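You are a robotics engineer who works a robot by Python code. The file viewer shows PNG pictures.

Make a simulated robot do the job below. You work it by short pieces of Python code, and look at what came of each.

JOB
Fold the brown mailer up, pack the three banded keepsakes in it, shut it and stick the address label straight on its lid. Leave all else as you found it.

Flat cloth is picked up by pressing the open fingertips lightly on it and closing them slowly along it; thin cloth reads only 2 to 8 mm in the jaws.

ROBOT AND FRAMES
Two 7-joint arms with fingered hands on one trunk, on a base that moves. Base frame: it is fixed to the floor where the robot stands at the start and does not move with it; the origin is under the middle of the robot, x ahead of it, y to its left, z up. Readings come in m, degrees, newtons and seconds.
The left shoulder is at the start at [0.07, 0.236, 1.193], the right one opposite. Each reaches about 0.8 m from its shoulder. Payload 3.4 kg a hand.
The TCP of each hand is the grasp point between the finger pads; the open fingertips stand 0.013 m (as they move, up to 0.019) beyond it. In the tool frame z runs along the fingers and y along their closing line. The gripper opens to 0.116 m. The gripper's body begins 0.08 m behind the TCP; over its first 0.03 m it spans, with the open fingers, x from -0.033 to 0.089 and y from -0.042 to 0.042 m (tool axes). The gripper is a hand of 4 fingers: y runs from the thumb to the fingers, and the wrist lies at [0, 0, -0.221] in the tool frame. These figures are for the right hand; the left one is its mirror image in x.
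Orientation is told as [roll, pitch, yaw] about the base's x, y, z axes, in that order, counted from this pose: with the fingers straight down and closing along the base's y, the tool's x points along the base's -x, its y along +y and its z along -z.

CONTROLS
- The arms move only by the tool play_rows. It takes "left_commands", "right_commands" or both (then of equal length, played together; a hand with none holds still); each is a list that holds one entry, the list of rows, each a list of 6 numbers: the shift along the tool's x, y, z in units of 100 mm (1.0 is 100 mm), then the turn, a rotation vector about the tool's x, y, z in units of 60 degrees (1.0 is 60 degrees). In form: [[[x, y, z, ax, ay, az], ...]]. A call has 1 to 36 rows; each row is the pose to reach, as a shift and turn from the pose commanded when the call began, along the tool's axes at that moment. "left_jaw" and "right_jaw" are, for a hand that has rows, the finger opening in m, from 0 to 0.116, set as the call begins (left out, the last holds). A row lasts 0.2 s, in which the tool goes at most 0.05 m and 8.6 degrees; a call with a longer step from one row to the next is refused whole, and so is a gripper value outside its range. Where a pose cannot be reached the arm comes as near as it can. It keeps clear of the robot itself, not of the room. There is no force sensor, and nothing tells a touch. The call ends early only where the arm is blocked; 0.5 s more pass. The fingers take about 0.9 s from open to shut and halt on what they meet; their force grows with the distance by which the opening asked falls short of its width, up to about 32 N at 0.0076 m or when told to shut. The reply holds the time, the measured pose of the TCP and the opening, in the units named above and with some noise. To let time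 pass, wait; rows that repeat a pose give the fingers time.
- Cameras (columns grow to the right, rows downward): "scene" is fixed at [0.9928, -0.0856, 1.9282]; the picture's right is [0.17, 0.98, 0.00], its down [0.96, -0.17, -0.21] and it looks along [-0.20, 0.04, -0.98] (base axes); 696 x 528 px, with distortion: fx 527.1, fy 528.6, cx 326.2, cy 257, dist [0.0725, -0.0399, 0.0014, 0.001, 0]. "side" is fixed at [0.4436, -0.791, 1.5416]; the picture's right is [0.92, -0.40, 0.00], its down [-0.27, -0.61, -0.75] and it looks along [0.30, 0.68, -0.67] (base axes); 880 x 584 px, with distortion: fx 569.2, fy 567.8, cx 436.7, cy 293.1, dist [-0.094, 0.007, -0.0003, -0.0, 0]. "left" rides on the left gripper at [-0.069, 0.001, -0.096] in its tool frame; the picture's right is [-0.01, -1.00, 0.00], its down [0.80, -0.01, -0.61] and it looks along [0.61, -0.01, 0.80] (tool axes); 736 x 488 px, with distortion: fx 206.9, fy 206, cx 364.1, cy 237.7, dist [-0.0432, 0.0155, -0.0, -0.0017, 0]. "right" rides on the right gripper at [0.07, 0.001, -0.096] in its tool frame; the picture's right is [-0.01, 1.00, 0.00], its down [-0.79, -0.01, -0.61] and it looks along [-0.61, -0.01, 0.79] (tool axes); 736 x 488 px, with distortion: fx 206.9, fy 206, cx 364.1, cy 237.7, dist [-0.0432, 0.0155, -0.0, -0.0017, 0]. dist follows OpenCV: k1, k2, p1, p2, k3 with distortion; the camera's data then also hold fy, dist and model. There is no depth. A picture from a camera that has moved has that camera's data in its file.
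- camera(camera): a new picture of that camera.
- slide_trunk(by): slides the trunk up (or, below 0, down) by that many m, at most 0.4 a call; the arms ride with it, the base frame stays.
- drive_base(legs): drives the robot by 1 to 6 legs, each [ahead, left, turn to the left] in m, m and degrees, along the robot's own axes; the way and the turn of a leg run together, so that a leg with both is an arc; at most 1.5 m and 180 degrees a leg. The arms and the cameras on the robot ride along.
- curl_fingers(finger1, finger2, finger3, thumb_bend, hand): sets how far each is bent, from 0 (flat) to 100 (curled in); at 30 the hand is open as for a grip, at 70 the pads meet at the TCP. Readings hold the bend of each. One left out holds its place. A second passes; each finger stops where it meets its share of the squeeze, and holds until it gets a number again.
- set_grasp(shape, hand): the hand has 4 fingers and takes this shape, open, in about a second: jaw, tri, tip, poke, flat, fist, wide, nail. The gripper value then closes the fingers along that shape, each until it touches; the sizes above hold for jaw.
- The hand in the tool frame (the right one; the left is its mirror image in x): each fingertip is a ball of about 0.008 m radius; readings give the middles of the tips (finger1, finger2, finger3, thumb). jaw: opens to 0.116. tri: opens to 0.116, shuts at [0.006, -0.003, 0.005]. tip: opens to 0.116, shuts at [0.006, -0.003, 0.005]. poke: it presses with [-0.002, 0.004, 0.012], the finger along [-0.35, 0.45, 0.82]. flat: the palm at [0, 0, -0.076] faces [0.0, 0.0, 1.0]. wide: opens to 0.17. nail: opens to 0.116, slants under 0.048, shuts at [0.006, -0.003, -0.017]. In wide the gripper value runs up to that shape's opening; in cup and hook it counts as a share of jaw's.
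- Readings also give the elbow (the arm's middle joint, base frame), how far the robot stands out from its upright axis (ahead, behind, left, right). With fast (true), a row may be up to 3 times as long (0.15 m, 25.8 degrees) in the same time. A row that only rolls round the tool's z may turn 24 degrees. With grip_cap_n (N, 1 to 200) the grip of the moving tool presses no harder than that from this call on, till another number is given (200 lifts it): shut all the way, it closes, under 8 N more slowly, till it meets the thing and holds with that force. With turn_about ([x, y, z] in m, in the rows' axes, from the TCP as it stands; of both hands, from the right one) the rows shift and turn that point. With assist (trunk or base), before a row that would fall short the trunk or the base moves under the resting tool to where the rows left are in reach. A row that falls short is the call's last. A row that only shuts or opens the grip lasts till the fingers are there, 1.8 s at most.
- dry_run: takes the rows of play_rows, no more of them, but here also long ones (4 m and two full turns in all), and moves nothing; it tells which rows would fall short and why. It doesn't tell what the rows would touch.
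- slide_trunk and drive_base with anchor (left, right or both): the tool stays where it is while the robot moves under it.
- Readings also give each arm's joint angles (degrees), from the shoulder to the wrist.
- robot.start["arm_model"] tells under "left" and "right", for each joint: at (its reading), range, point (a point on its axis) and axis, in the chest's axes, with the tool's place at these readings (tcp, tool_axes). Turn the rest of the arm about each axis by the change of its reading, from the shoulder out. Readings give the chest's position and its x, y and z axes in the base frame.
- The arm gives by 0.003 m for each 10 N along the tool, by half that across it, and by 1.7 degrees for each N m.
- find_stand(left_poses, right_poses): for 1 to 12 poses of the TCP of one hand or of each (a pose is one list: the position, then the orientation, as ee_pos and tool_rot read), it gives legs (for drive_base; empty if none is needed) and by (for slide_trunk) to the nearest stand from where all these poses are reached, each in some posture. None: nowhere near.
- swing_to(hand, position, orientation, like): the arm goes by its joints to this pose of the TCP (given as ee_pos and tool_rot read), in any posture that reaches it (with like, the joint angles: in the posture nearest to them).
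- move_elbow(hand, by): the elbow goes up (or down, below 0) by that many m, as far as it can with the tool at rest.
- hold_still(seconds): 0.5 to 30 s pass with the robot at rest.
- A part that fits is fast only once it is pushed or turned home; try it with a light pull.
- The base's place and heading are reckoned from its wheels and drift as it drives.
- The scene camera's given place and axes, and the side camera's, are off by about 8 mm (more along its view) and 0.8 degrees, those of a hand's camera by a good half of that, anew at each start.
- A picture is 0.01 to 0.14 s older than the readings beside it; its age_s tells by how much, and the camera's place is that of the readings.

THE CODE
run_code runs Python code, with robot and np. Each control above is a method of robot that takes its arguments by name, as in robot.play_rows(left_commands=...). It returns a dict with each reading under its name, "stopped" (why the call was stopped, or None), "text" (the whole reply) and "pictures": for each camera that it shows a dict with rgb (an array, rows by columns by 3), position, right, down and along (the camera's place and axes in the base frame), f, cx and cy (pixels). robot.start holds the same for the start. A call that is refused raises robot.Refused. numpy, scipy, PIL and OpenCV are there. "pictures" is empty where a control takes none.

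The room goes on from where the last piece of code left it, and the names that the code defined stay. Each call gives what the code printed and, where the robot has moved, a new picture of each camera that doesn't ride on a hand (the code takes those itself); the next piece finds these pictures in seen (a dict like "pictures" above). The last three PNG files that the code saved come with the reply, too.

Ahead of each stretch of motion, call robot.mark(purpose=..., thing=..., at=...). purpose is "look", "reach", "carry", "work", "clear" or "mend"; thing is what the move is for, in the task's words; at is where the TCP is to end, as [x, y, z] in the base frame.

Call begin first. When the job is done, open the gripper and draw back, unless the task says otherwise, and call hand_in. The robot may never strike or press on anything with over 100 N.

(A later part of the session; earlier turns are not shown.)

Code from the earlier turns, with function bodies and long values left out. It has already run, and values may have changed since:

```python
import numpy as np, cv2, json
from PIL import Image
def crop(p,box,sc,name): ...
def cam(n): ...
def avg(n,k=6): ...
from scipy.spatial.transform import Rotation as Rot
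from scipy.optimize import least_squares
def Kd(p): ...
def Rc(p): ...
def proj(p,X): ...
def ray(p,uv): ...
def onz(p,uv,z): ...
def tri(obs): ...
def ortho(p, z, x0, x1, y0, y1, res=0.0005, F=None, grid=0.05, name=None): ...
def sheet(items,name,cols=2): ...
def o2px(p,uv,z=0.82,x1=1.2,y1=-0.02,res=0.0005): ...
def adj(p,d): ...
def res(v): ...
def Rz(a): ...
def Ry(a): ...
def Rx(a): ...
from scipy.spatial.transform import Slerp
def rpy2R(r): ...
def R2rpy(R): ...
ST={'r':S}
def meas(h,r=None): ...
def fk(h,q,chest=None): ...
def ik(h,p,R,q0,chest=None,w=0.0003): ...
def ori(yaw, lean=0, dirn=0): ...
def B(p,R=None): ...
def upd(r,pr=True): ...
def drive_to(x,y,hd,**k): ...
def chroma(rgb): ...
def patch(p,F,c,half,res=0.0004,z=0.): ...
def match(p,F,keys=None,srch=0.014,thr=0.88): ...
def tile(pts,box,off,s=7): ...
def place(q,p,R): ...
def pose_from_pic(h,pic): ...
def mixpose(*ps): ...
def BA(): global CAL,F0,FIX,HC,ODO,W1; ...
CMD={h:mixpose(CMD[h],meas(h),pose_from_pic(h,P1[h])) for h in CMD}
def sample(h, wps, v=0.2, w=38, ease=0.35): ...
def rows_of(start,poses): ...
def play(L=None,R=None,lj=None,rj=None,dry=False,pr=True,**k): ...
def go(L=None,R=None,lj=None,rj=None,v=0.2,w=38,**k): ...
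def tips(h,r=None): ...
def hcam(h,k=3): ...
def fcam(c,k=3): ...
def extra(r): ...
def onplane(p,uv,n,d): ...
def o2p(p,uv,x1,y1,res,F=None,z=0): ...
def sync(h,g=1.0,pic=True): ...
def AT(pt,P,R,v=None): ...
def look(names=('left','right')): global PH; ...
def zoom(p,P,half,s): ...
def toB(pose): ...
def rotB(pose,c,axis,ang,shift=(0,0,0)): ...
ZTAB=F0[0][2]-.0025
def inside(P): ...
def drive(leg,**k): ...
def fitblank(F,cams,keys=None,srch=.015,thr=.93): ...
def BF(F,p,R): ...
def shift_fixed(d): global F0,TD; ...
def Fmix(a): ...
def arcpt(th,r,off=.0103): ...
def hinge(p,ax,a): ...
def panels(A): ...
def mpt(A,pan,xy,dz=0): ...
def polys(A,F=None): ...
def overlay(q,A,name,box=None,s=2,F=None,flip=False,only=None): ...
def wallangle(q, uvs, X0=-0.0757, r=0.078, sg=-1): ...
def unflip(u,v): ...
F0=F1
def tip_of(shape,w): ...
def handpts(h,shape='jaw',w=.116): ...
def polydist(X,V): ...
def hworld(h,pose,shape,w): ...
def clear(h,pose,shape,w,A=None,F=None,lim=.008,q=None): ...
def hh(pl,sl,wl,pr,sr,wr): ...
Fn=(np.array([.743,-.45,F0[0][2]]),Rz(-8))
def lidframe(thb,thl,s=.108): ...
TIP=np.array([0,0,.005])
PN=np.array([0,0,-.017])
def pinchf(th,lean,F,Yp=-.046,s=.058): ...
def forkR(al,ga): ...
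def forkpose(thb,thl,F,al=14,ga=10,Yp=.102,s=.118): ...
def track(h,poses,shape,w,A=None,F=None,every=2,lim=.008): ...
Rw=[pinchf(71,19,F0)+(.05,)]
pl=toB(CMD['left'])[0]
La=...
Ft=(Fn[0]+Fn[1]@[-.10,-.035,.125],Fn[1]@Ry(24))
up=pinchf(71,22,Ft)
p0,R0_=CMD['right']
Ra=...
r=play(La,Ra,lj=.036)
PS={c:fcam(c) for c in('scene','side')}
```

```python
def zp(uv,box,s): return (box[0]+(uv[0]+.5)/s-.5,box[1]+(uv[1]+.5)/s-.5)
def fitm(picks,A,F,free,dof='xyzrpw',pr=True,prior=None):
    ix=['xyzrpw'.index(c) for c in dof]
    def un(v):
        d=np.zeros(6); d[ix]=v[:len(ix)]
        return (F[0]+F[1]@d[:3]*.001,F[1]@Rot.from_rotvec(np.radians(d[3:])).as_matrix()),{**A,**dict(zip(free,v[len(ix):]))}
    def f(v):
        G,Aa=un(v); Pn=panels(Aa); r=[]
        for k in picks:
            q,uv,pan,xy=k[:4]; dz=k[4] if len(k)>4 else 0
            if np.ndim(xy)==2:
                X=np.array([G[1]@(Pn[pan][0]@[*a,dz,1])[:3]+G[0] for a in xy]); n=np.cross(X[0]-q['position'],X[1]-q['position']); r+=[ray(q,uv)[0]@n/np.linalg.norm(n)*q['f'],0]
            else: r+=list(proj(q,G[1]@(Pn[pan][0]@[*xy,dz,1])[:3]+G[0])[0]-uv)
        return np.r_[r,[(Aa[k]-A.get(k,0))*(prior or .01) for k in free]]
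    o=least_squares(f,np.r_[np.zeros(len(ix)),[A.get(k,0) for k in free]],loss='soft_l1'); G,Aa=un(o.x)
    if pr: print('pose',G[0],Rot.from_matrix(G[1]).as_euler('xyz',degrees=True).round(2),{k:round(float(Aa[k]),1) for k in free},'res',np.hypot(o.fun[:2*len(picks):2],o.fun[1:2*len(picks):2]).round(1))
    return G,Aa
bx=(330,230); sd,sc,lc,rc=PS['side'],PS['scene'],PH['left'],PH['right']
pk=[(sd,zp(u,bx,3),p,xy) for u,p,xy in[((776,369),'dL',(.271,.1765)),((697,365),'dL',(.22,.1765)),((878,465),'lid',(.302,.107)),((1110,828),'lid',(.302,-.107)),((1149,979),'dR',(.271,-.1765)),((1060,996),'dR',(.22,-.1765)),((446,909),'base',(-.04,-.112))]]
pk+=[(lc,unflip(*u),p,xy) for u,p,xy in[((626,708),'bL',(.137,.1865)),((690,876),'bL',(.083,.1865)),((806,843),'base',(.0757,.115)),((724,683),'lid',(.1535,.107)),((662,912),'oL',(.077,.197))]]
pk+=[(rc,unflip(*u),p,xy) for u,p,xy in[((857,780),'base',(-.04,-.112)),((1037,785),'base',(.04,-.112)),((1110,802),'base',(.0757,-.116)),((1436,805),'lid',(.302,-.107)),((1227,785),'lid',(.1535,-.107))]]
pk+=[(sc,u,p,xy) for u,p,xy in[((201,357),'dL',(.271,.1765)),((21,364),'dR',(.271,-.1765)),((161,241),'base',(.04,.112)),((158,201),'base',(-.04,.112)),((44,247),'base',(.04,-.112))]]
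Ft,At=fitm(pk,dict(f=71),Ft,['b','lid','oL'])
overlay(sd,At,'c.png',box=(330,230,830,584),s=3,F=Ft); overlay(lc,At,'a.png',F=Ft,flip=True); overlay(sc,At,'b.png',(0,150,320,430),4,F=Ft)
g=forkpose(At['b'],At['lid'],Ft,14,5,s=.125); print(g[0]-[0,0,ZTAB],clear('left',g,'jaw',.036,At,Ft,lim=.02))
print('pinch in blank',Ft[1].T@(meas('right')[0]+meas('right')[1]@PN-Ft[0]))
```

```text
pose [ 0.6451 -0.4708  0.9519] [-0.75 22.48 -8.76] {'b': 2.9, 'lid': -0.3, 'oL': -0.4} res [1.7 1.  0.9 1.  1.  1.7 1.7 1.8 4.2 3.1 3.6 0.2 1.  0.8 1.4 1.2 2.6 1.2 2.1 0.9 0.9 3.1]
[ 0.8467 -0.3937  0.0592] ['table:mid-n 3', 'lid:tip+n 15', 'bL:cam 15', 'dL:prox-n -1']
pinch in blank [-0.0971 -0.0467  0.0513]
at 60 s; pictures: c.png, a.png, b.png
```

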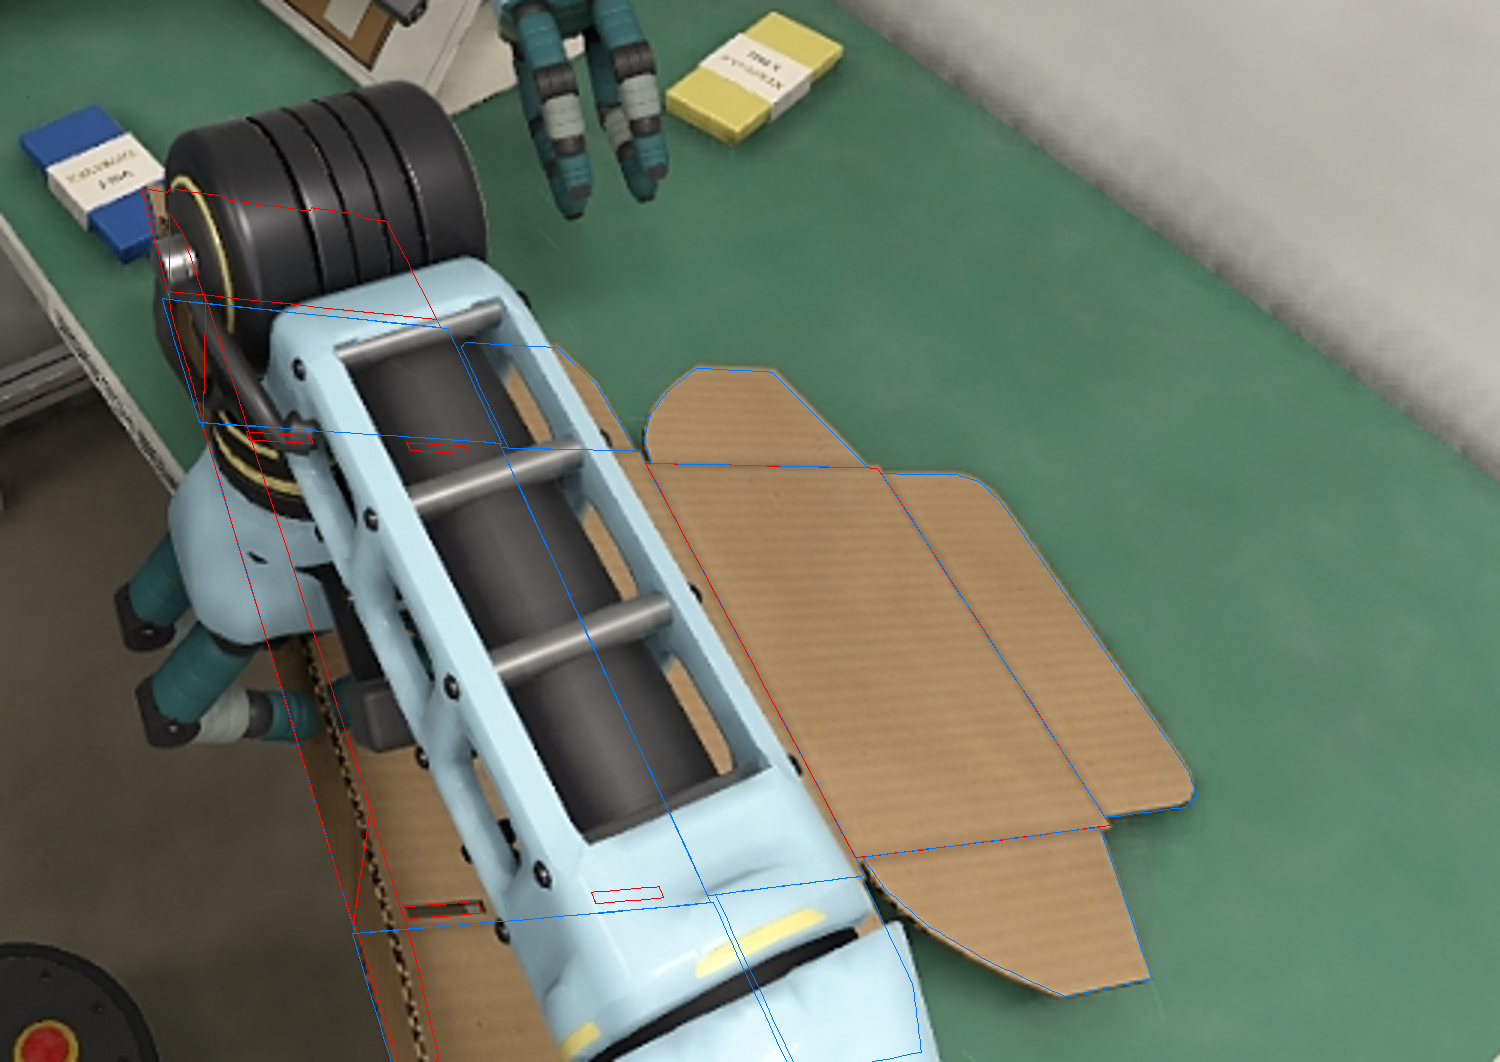

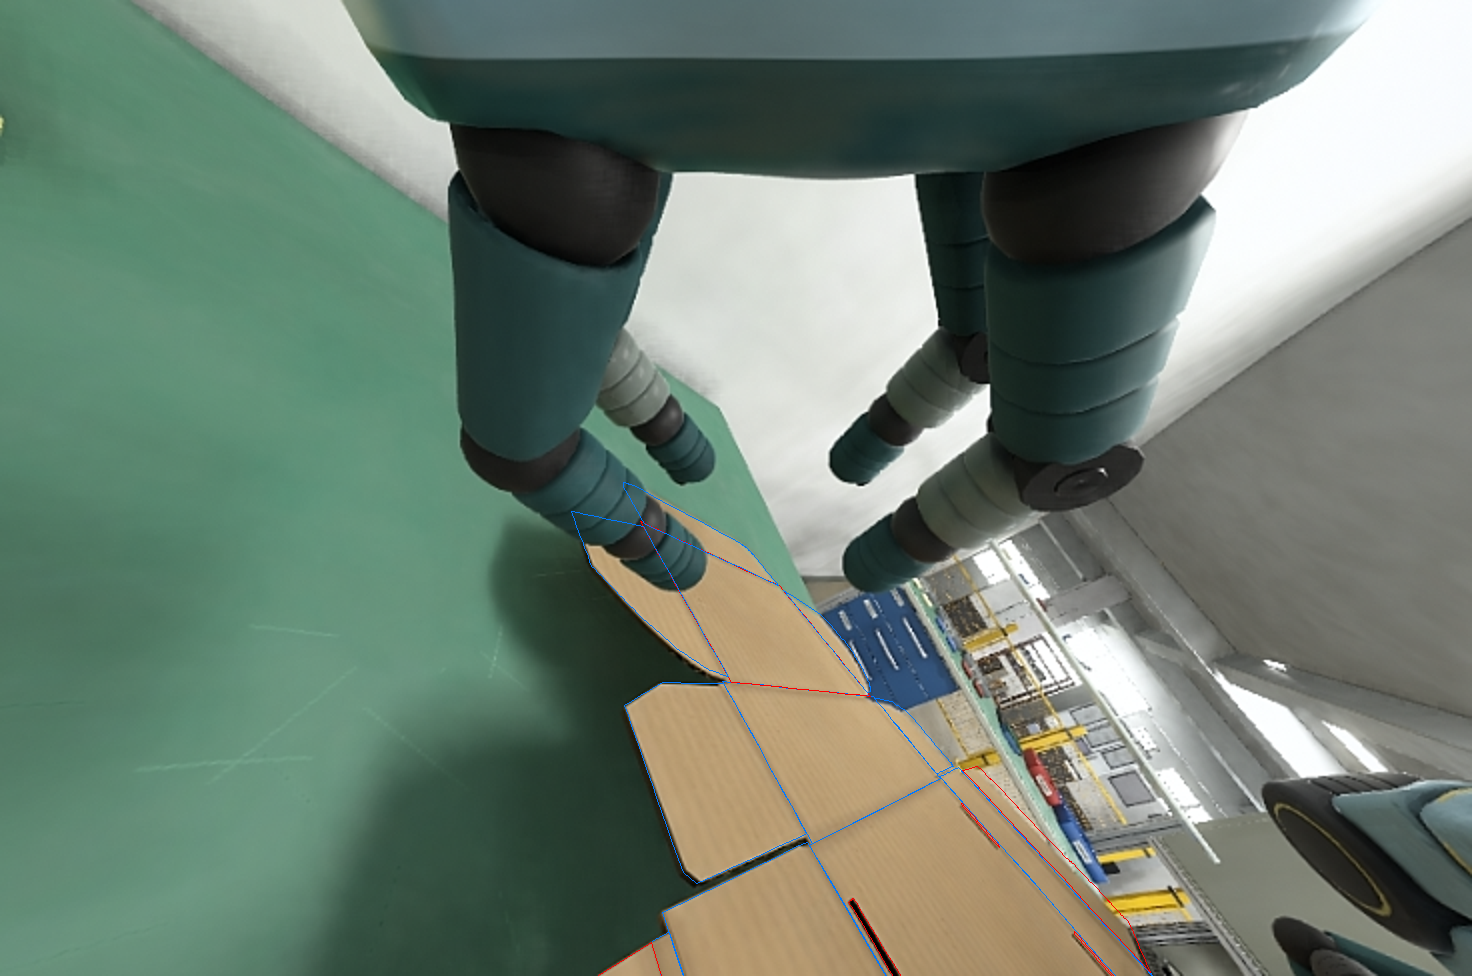

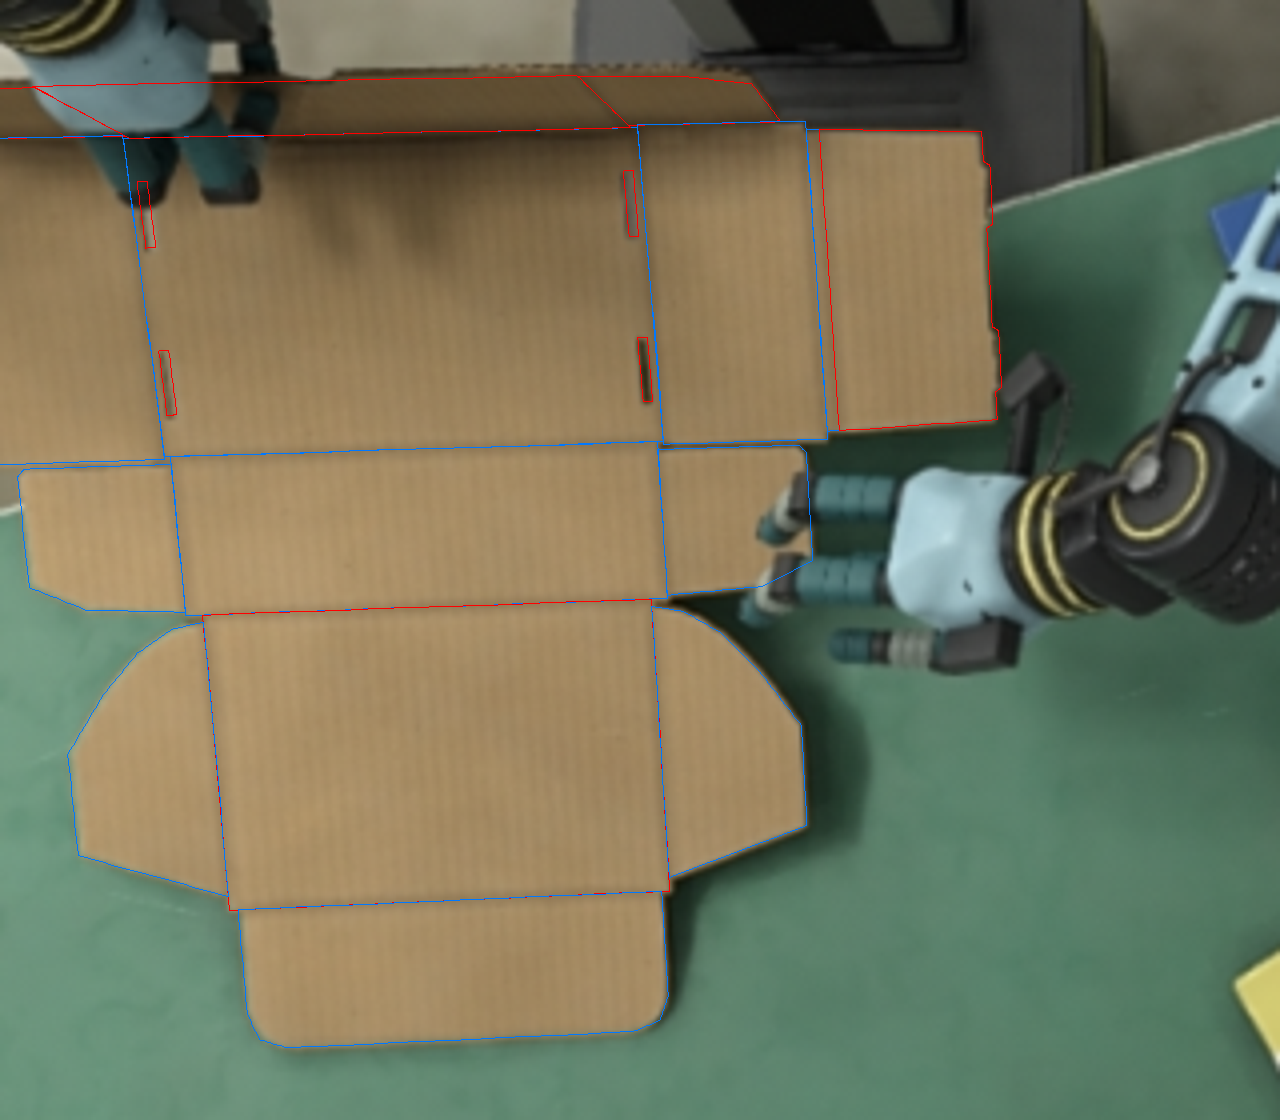

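```python
sync('left',.7)
At=dict(f=69,b=2,lid=.5); GA,SS=10,.104
fp=lambda al,Yp,dz=0:(lambda g:(g[0]+[0,0,dz],g[1]))(forkpose(At['b'],At['lid'],Ft,al,GA,Yp,SS))
La=sample('left',[fp(30,.190,.04)+(.15,),fp(25,.184,.003)+(.08,),fp(19,.15)+(.07,),fp(14,.100)+(.06,)])
track('left',La,'jaw',.036,At,Ft,every=1); play(La,dry=True)
```

```text
l 0 [ 59.  57. -62.  87. -54.  70.  93.] 0.0 0.0 []
  l 1 [ 60.  53. -63.  81. -53.  74.  95.] 0.0 0.0 []
  l 2 [ 61.  48. -64.  72. -51.  79.  96.] 0.0 0.0 []
  l 3 [ 61.  42. -65.  62. -49.  85.  96.] 0.0 0.0 []
  l 4 [ 62.  36. -67.  51. -48.  91.  96.] 0.0 0.0 []
  l 5 [ 62.  30. -67.  41. -47.  95.  95.] 0.0 0.0 []
  l 6 [ 61.  28. -67.  35. -47.  96.  91.] 0.0 0.0 []
  l 7 [ 60.  24. -67.  28. -46.  98.  87.] 0.0 0.0 []
  l 8 [ 59.  22. -66.  25. -45.  97.  86.] 0.0 0.0 []
  l 9 [ 58.  21. -65.  25. -44.  96.  86.] 0.0 0.0 []
  l 10 [ 57.  20. -64.  26. -43.  95.  86.] 0.0 0.0 []
  l 11 [ 56.  19. -64.  27. -42.  94.  86.] 0.0 0.0 []
  l 12 [ 56.  18. -63.  27. -42.  93.  87.] 0.0 0.0 []
  l 13 [ 55.  17. -63.  27. -41.  92.  87.] 0.0 0.0 ['dL:prox-n 5']
  l 14 [ 55.  16. -63.  27. -41.  91.  87.] 0.0 0.0 ['table:mid-n 8', 'dL:prox-n -1']
  l 15 [ 55.  16. -63.  27. -41.  91.  87.] 0.0 0.0 ['table:mid-n 7', 'dL:prox-n -3']
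16 rows: every row is in reach
left fingertips at the last pose, as now bent (base frame): [[0.815, -0.399, 0.915], [0.849, -0.41, 0.902], [0.835, -0.397, 0.854], [0.801, -0.385, 0.866]]
at 60 s; pictures: scene, side
```

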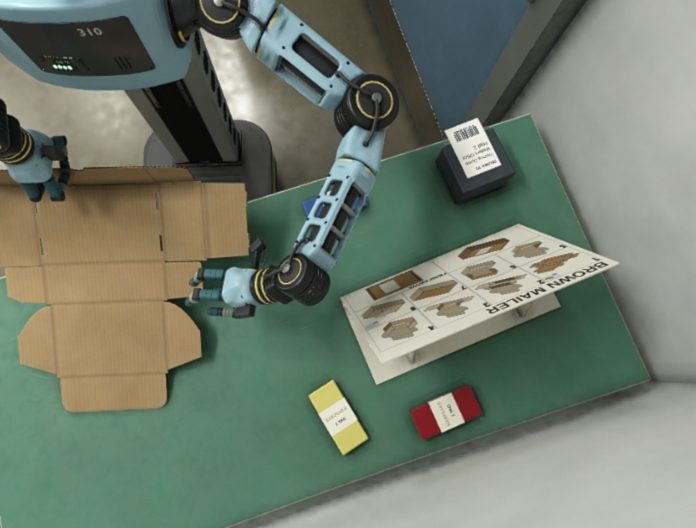

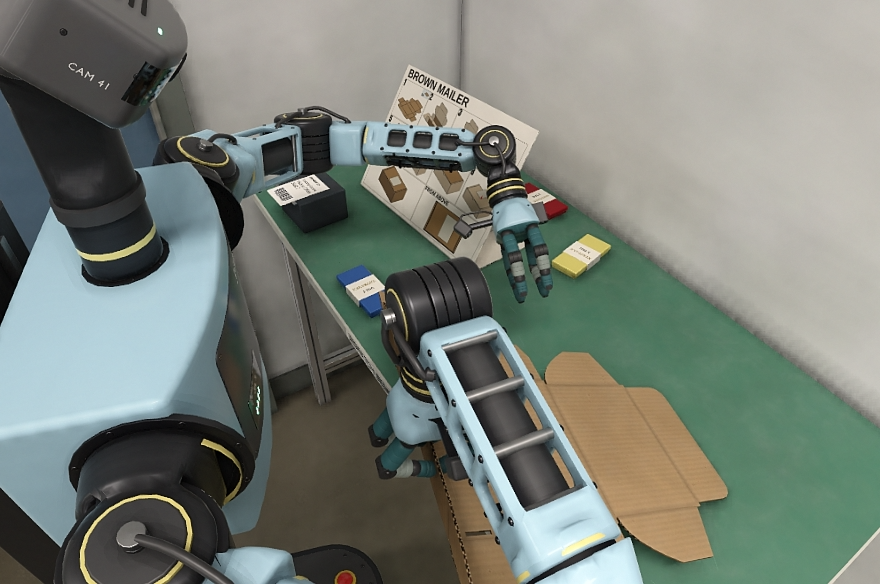

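```python
La=sample('left',[fp(30,.190,.04)+(.15,),fp(25,.184,.003)+(.08,),fp(18,.15)+(.07,),fp(11,.102,.001)+(.06,)])
robot.mark(purpose='reach',thing='lid of the brown mailer',at=La[-1][0].tolist())
r=play(La)
PS={c:fcam(c) for c in('scene','side')}; look()
overlay(PH['left'],At,'a.png',F=Ft,flip=True); overlay(PS['side'],At,'b.png',box=(480,250,700,450),s=5,F=Ft); overlay(PS['scene'],At,'c.png',(120,230,300,400),6,F=Ft)
```

```text
left B [0.0435 0.0415 0.0616] err mm [ 0.6 -0.7 -1.8] rot [-0.3  0.2 -0.2] open 0.036 q [ 54.  16. -62.  26. -38.  92.  85.]
right B [-0.2194 -0.0643  0.1979] err mm [1.2 1.1 1.2] rot [-0.1 -0.2  0.1] open 0.0 q [ 85.  40. -75. 138. -82. 101.  98.]
t 64.7 stopped None
at 65 s; pictures: scene, side, a.png, b.png, c.png
```

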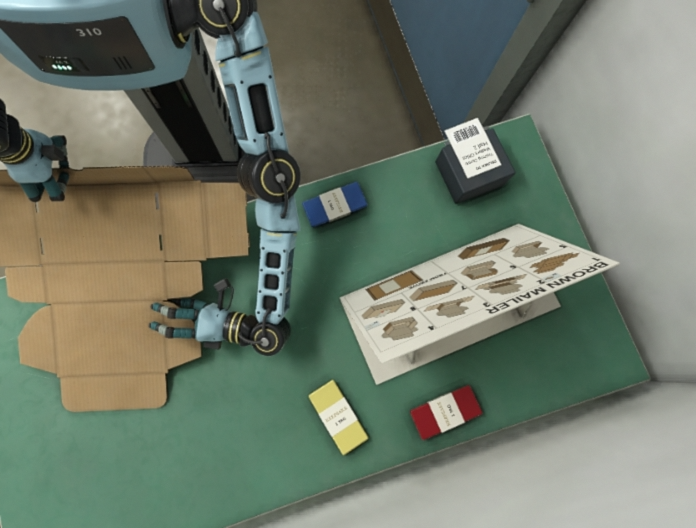

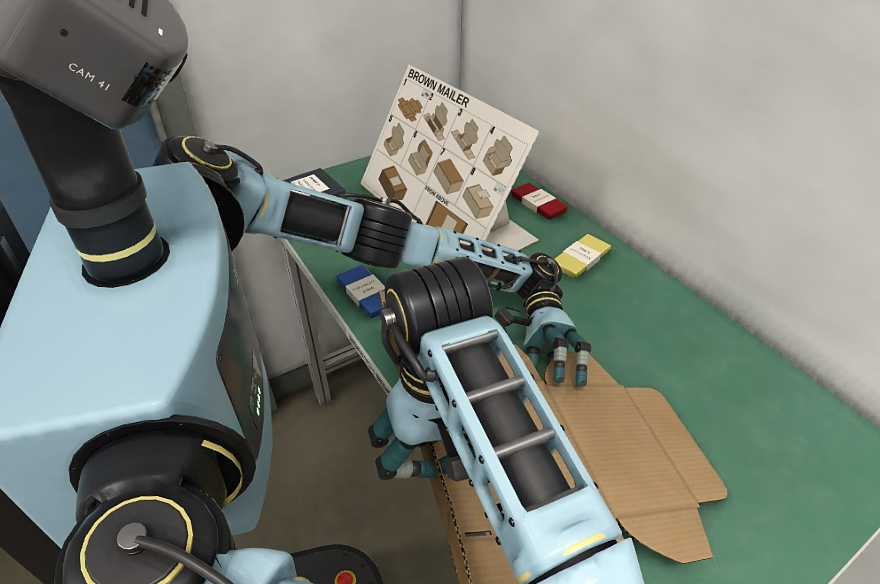

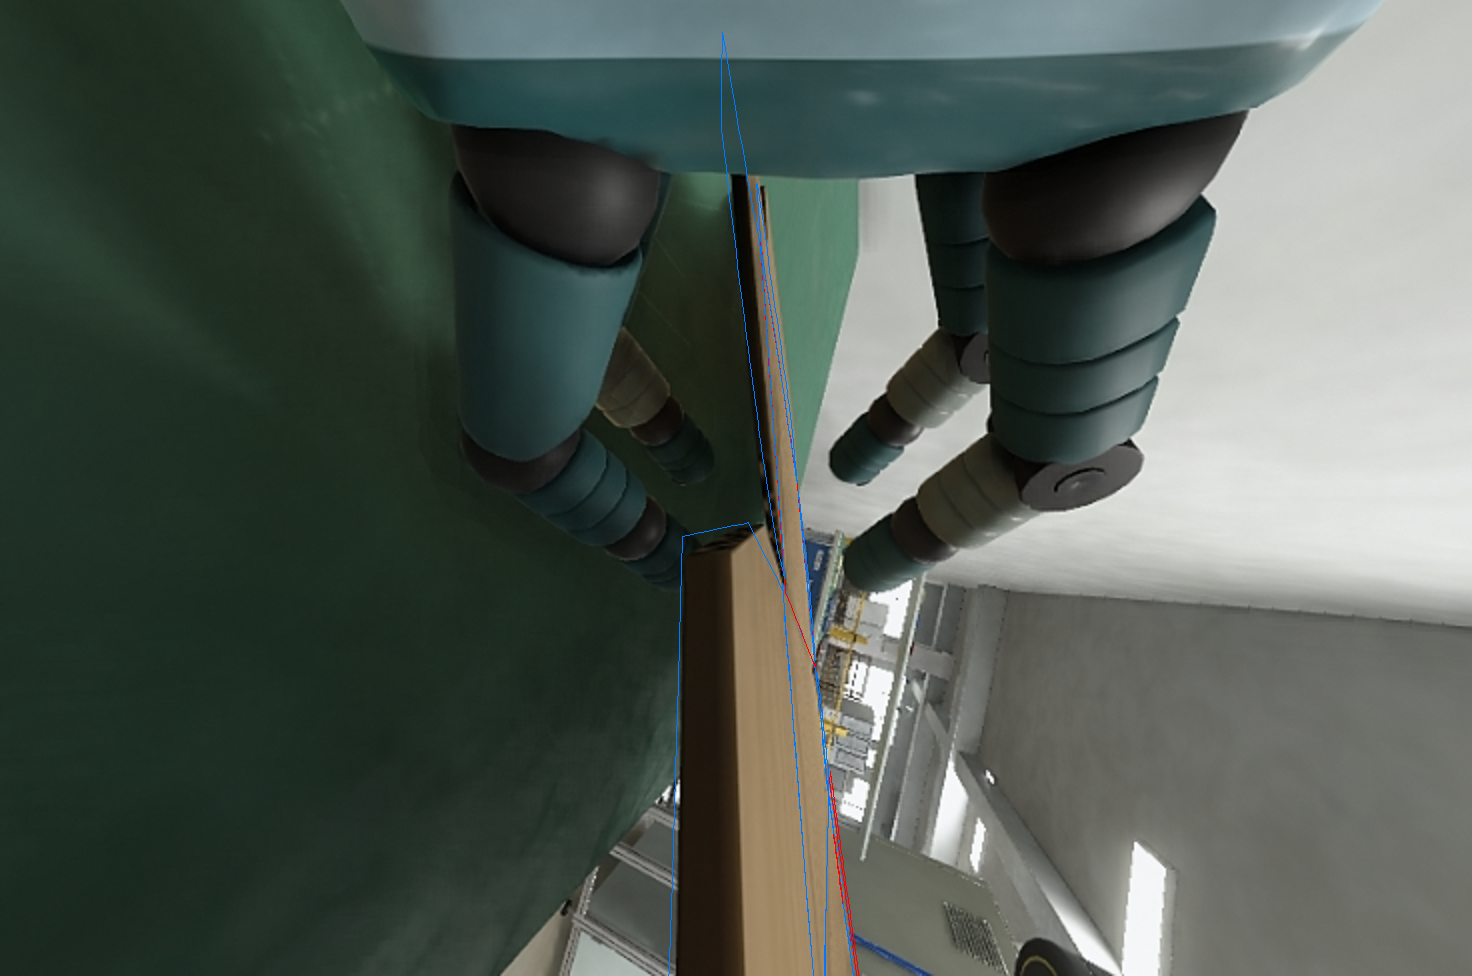

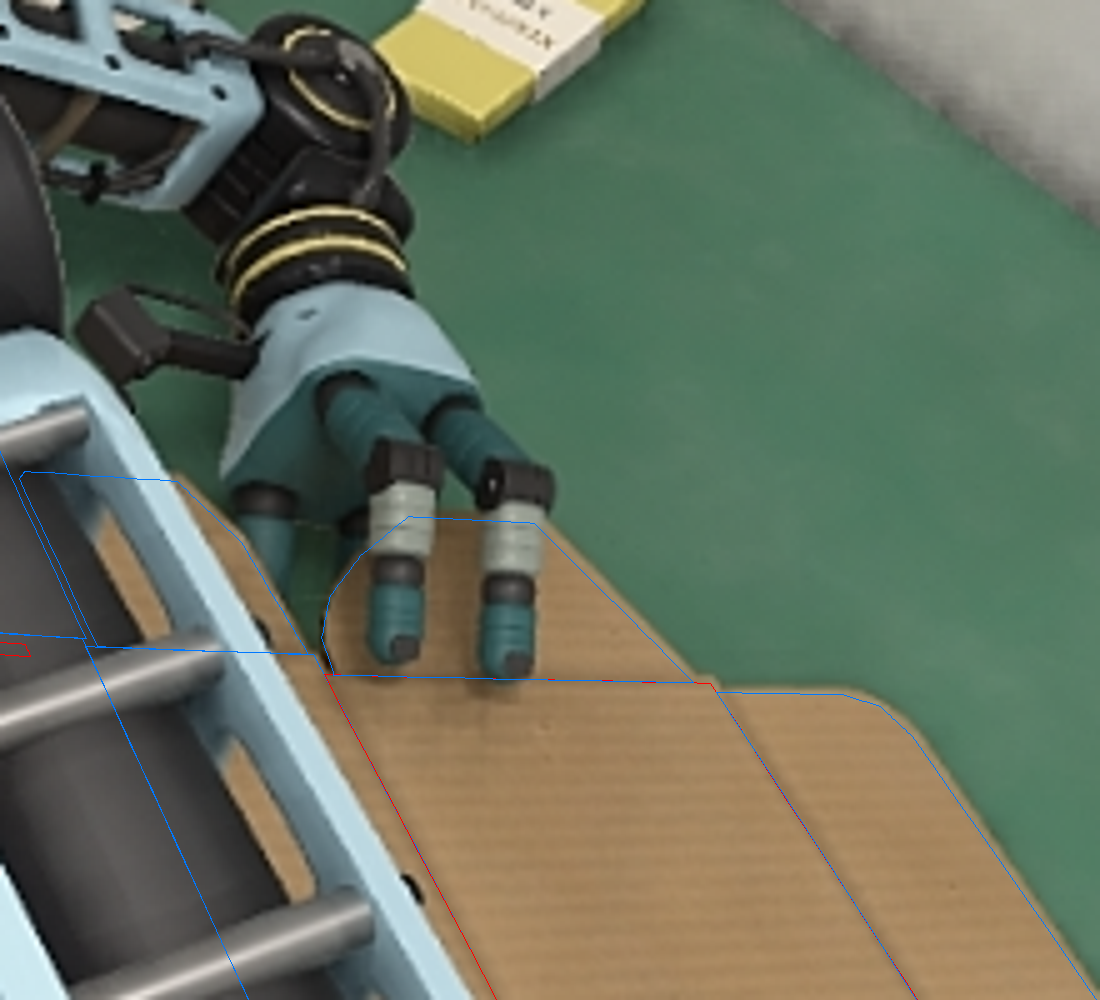

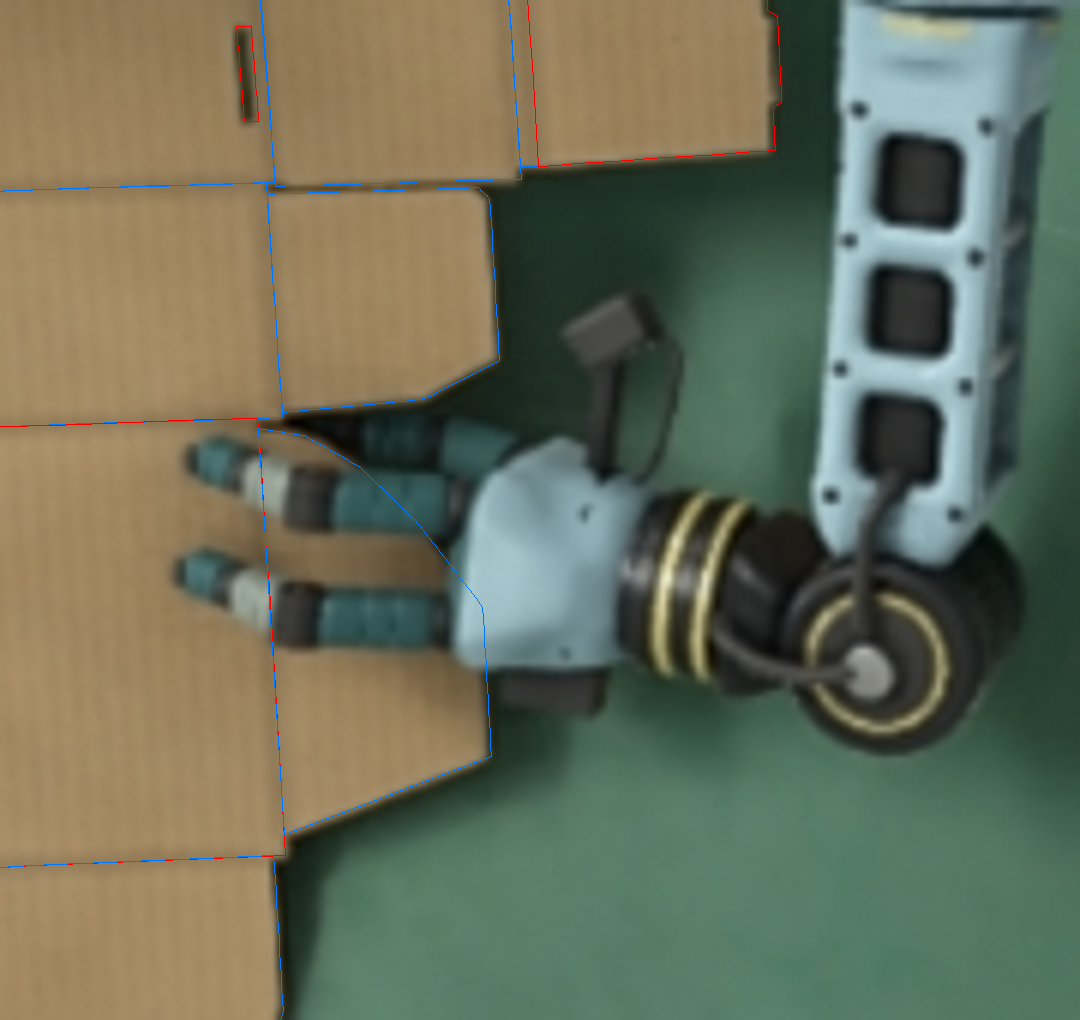

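```python
sync('left',.8); sync('right',.5)
La=sample('left',[fp(11,.1005,.0005)+(.02,)])
robot.mark(purpose='reach',thing='lid of the brown mailer',at=La[-1][0].tolist())
r=play(La*3,lj=0.); print(r['left_fingertips'])
def mixF(Fa,Fb,u,ux,uz):
    R=Slerp([0,1],Rot.from_matrix([Fa[1],Fb[1]]))(u).as_matrix(); c=np.array([-.0757,0,0]); a=Fa[0]+Fa[1]@c; b=Fb[0]+Fb[1]@c
    return a+(b-a)*np.array([ux,ux,uz])-R@c,R
YP=.1005; SP=.0555
print('right pin now',Ft[1].T@(CMD['right'][0]+CMD['right'][1]@PN-Ft[0]),arcpt(68.6,SP,.00125))
d0=CMD['right'][0]-pinchf(68.6,20.5,Ft,-.0467,SP)[0]; print(d0,np.degrees(Rot.from_matrix(CMD['right'][1]@pinchf(68.6,20.5,Ft)[1].T).as_rotvec()))
Rq=Rot.from_matrix(CMD['right'][1]@pinchf(68.6,20.5,Ft)[1].T).as_rotvec()
La=[];Ra=[];Fs=[];As=[]
n=17
for t in np.linspace(0,1,n+1)[1:]:
    u=t*t*(3-2*t); F=mixF(Ft,Fn,u,u**1.6,u); A=dict(b=2+58*u,lid=.5-8.5*u,f=68.6+32*u)
    La.append(forkpose(A['b'],A['lid'],F,11-5*u,GA,YP,SS)); g=pinchf(A['f'],20.5-9*u,F,-.0467,SP); Ra.append((g[0]+d0*(1-u),Rot.from_rotvec(Rq*(1-u)).as_matrix()@g[1])); Fs.append(F); As.append(A)
print([round(float(min(V[:,2].min() for V in polys(A,F).values())-F0[0][2]),3) for A,F in zip(As,Fs)])
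track('left',La,'jaw',0,As,Fs,every=3,lim=.004); track('right',Ra,'nail',0,As,Fs,every=4,lim=.004); play(La,Ra,dry=True)
look()
```

```text
left B [0.041  0.039  0.0634] err mm [-1.6 -1.6  0.5] rot [-0.3  0.2 -0.2] open 0.0049 q [ 53.  17. -61.  29. -38.  91.  86.]
right B [-0.2194 -0.0643  0.1979] err mm [0.6 0.8 0.3] rot [-0.1 -0.1  0. ] open 0.0 q [ 85.  40. -75. 138. -82. 101.  98.]
t 65.9 stopped None
[[-0.0188, 0.0102, 0.0045], [0.0191, 0.0146, 0.0038], [0.0186, -0.0103, 0.0049], [-0.0194, -0.0098, 0.0044]]
right pin now [-0.0974 -0.0479  0.0513] [-0.0971  0.      0.0512]
[-0.0004 -0.001   0.0002] [ 0.638  -0.1752  0.5447]
[-0.001, 0.007, 0.019, 0.035, 0.054, 0.069, 0.061, 0.053, 0.044, 0.036, 0.028, 0.02, 0.013, 0.008, 0.004, 0.001, 0.0]
  l 0 [ 55.  14. -62.  23. -39.  93.  84.] 0.0 0.0 ['b:tip+c 1', 'lid:tip+n -2', 'dL:tip+c -1']
  l 3 [ 56.  14. -61.  23. -40.  92.  76.] 0.0 0.0 ['b:tip+c 1', 'lid:tip+c -2', 'dL:tip+c -1']
  l 6 [ 57.  16. -60.  25. -41.  89.  62.] 0.0 0.0 ['b:tip+c 1', 'lid:tip+c -2', 'dL:tip+c -1']
  l 9 [ 57.  19. -58.  29. -43.  85.  47.] 0.0 0.0 ['b:tip+c 1', 'lid:tip+n -2', 'dL:tip+c -1']
  l 12 [ 55.  21. -56.  33. -44.  83.  32.] 0.0 0.0 ['b:tip+c 1', 'lid:tip+c -2', 'dL:tip+c -1']
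  l 15 [ 54.  22. -54.  34. -44.  82.  23.] 0.0 0.0 ['b:tip+c 1', 'lid:tip+c -2', 'dL:tip+c -1']
  l 16 [ 54.  22. -54.  34. -45.  82.  23.] 0.0 0.0 ['b:tip+c 1', 'lid:tip+c -2', 'dL:tip+c -1']
  r 0 [ 85.  41. -75. 137. -83. 100.  97.] 0.0 0.0 ['f:tip-n -3']
  r 4 [ 82.  41. -80. 138. -92.  98.  96.] 0.0 0.0 ['f:tip-n -3']
  r 8 [  78.   39.  -88.  134. -106.   93.   93.] 0.0 0.0 ['f:tip-n -3']
  r 12 [  74.   35.  -94.  125. -118.   87.   91.] 0.0 0.0 ['f:tip-n -3']
  r 16 [  73.   33.  -96.  119. -122.   84.   89.] 0.0 0.0 ['f:tip-c -3']
17 rows: every row is in reach
left fingertips at the last pose, as now bent (base frame): [[0.868, -0.364, 0.902], [0.887, -0.373, 0.934], [0.906, -0.374, 0.92], [0.883, -0.364, 0.891]]
right fingertips at the last pose, as now bent (base frame): [[0.661, -0.504, 0.876], [0.666, -0.467, 0.876], [0.677, -0.468, 0.88], [0.672, -0.506, 0.879]]
at 66 s; pictures: scene, side, a.png, b.png
```

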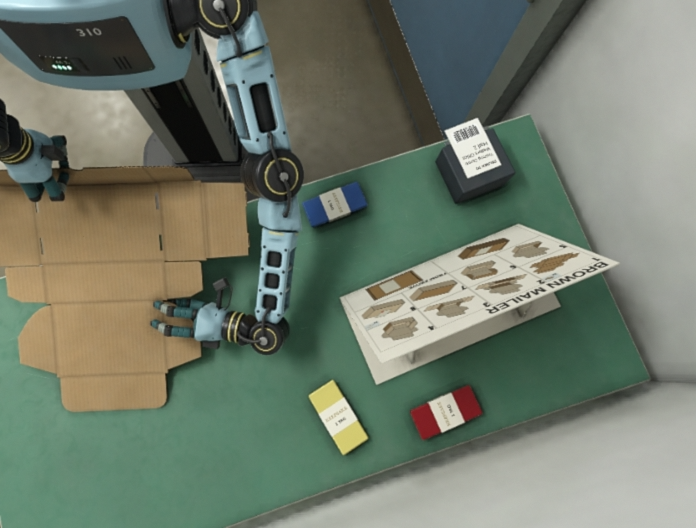

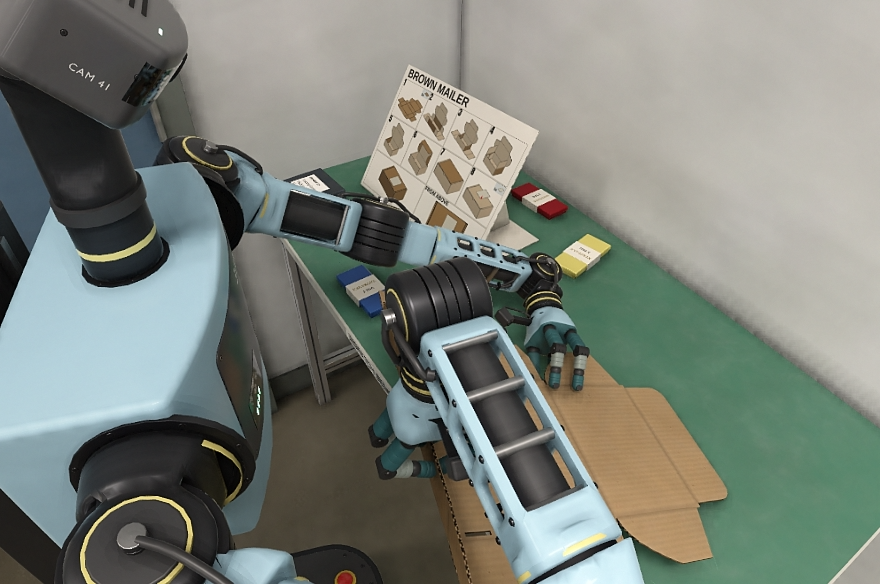

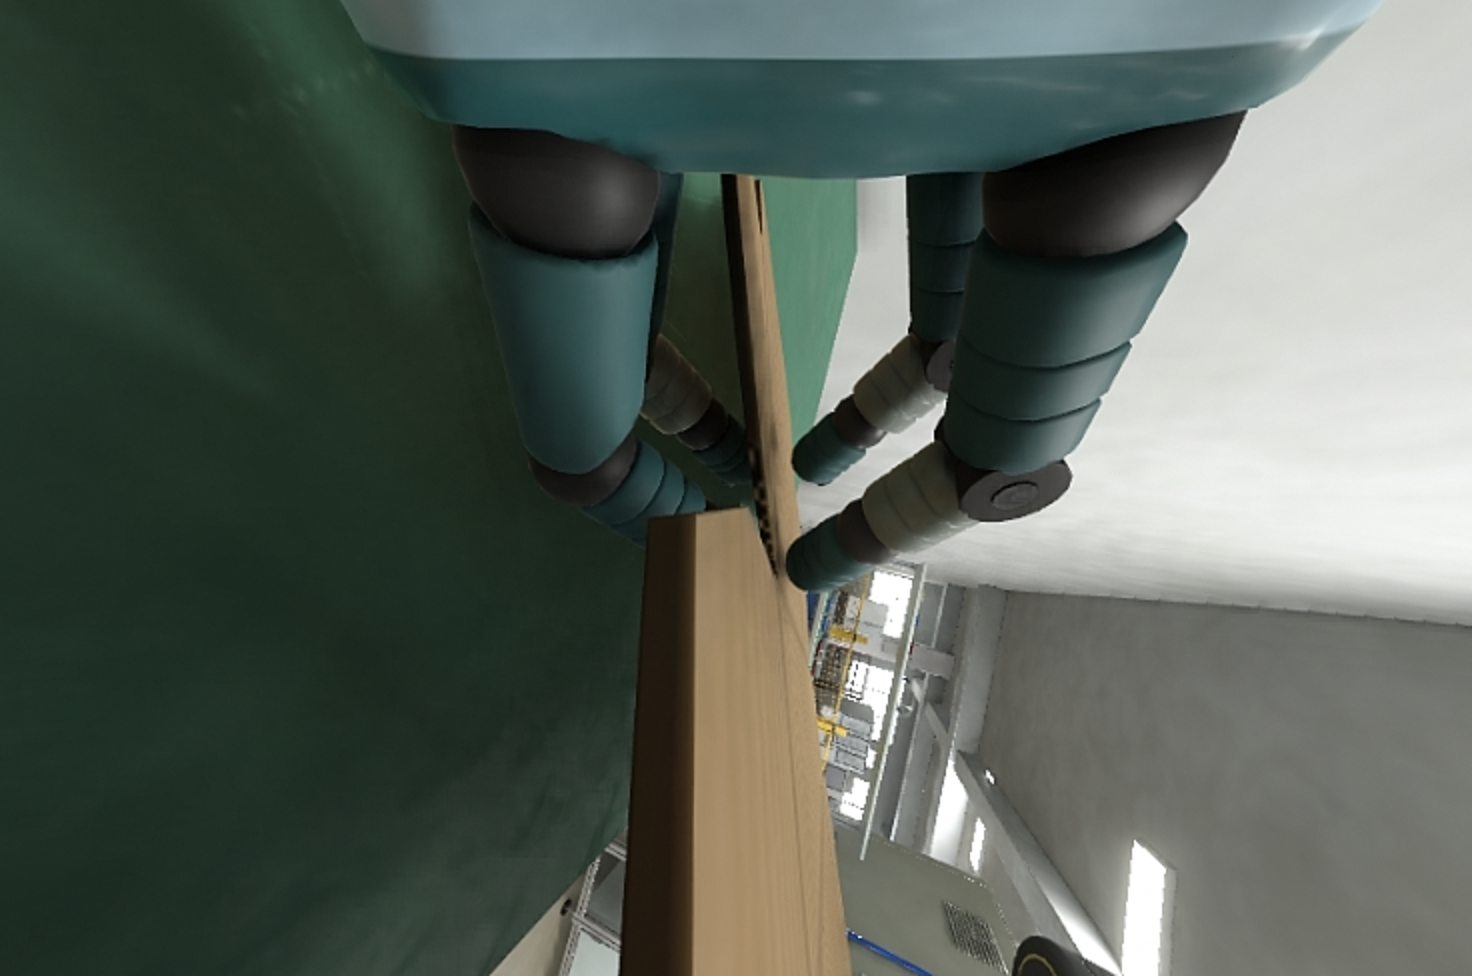

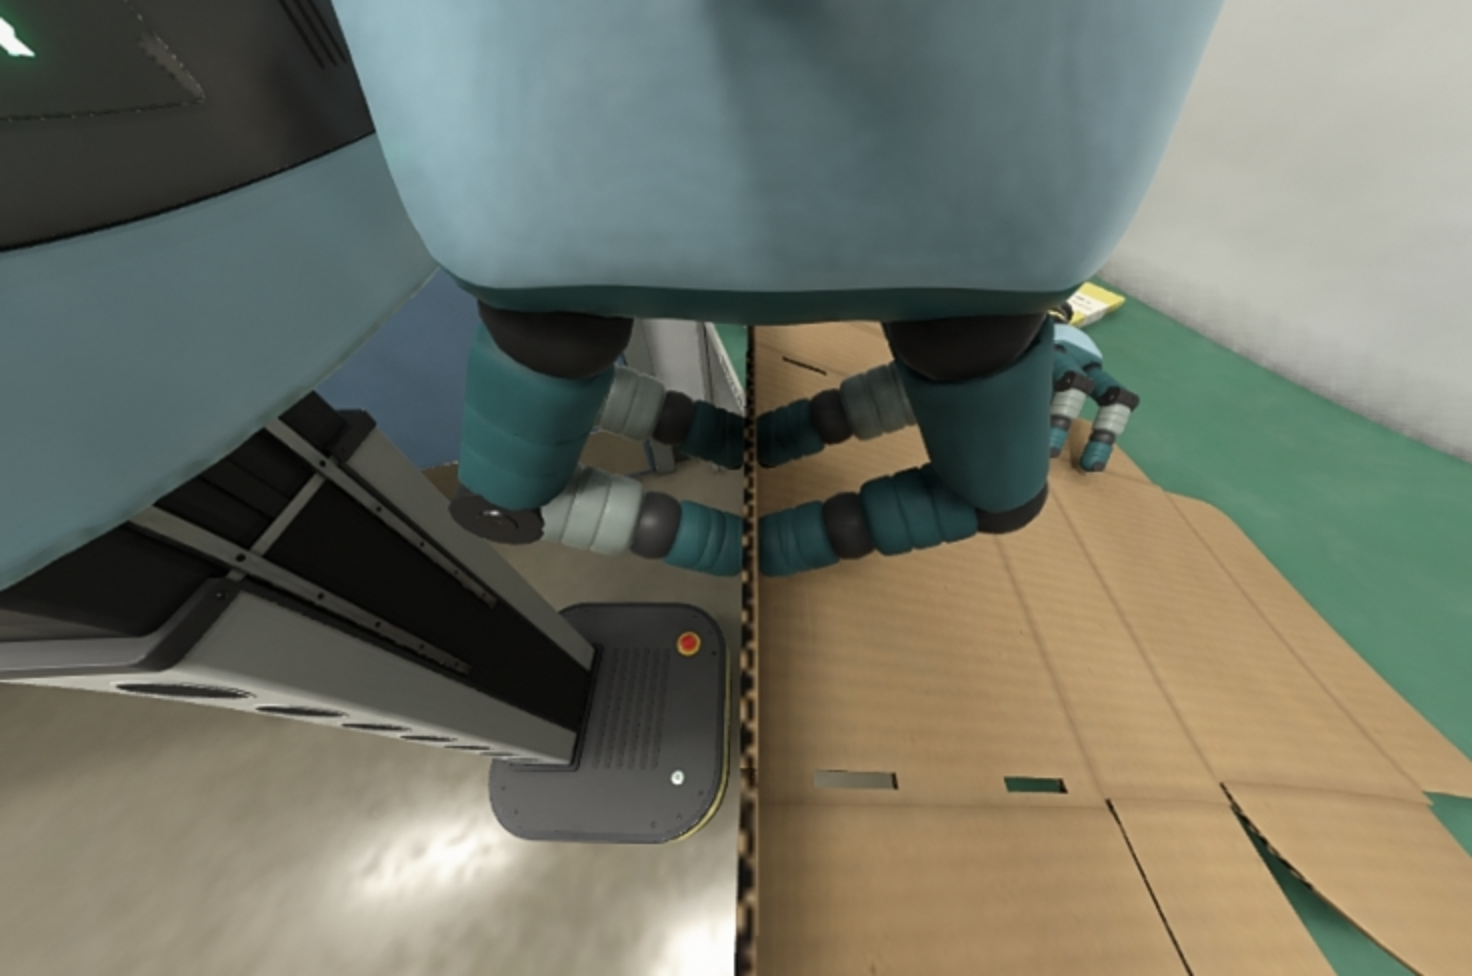

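```python
La=[CMD['left']]+La; Ra=[CMD['right']]+Ra
robot.mark(purpose='work',thing='back wall of the brown mailer',at=La[-1][0].tolist())
Fprev=F0; F0=Fn
r=play(La,Ra); print(r['left_fingertips'],r['right_fingertips'],r['chest axes'][2],sep='\n')
def views(A,F=None,bs=(380,250,800,584),bc=(0,170,330,420)):
    global PS
    PS={c:fcam(c) for c in('scene','side')}; look()
    a=overlay(PH['left'],A,None,F=F,flip=True); a.save('a.png'); b=overlay(PH['right'],A,None,F=F,flip=True); b.save('b.png')
    c=overlay(PS['side'],A,None,box=bs,s=3,F=F); d=overlay(PS['scene'],A,None,bc,4,F=F)
    O=Image.new('RGB',(max(c.width,d.width),c.height+d.height)); O.paste(c,(0,0)); O.paste(d,(0,c.height)); O.save('c.png'); print('scene tile starts at y',c.height)
views(As[-1])
```

```text
left B [0.1305 0.1071 0.0924] err mm [-1.4  1.7  4.1] rot [-0.1 -0.4  0.4] open 0.0007 q [ 53.  25. -53.  39. -45.  80.  24.]
right B [-0.0672 -0.0483  0.0391] err mm [-3.9 -1.6  0.9] rot [0.1 0.7 0.9] open 0.0 q [  72.   34.  -95.  120. -122.   85.   88.]
t 69.9 stopped None
[[-0.0194, 0.0061, 0.005], [0.019, 0.0056, 0.0024], [0.019, -0.0055, 0.0041], [-0.0179, -0.0061, 0.0031]]
[[0.0191, 0.006, -0.0198], [-0.0189, 0.0071, -0.0187], [-0.0195, -0.0068, -0.0174], [0.019, -0.0071, -0.0164]]
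[0.0014, -0.0003, 1.0]
scene tile starts at y 1002
at 70 s; pictures: scene, side, a.png, b.png
```

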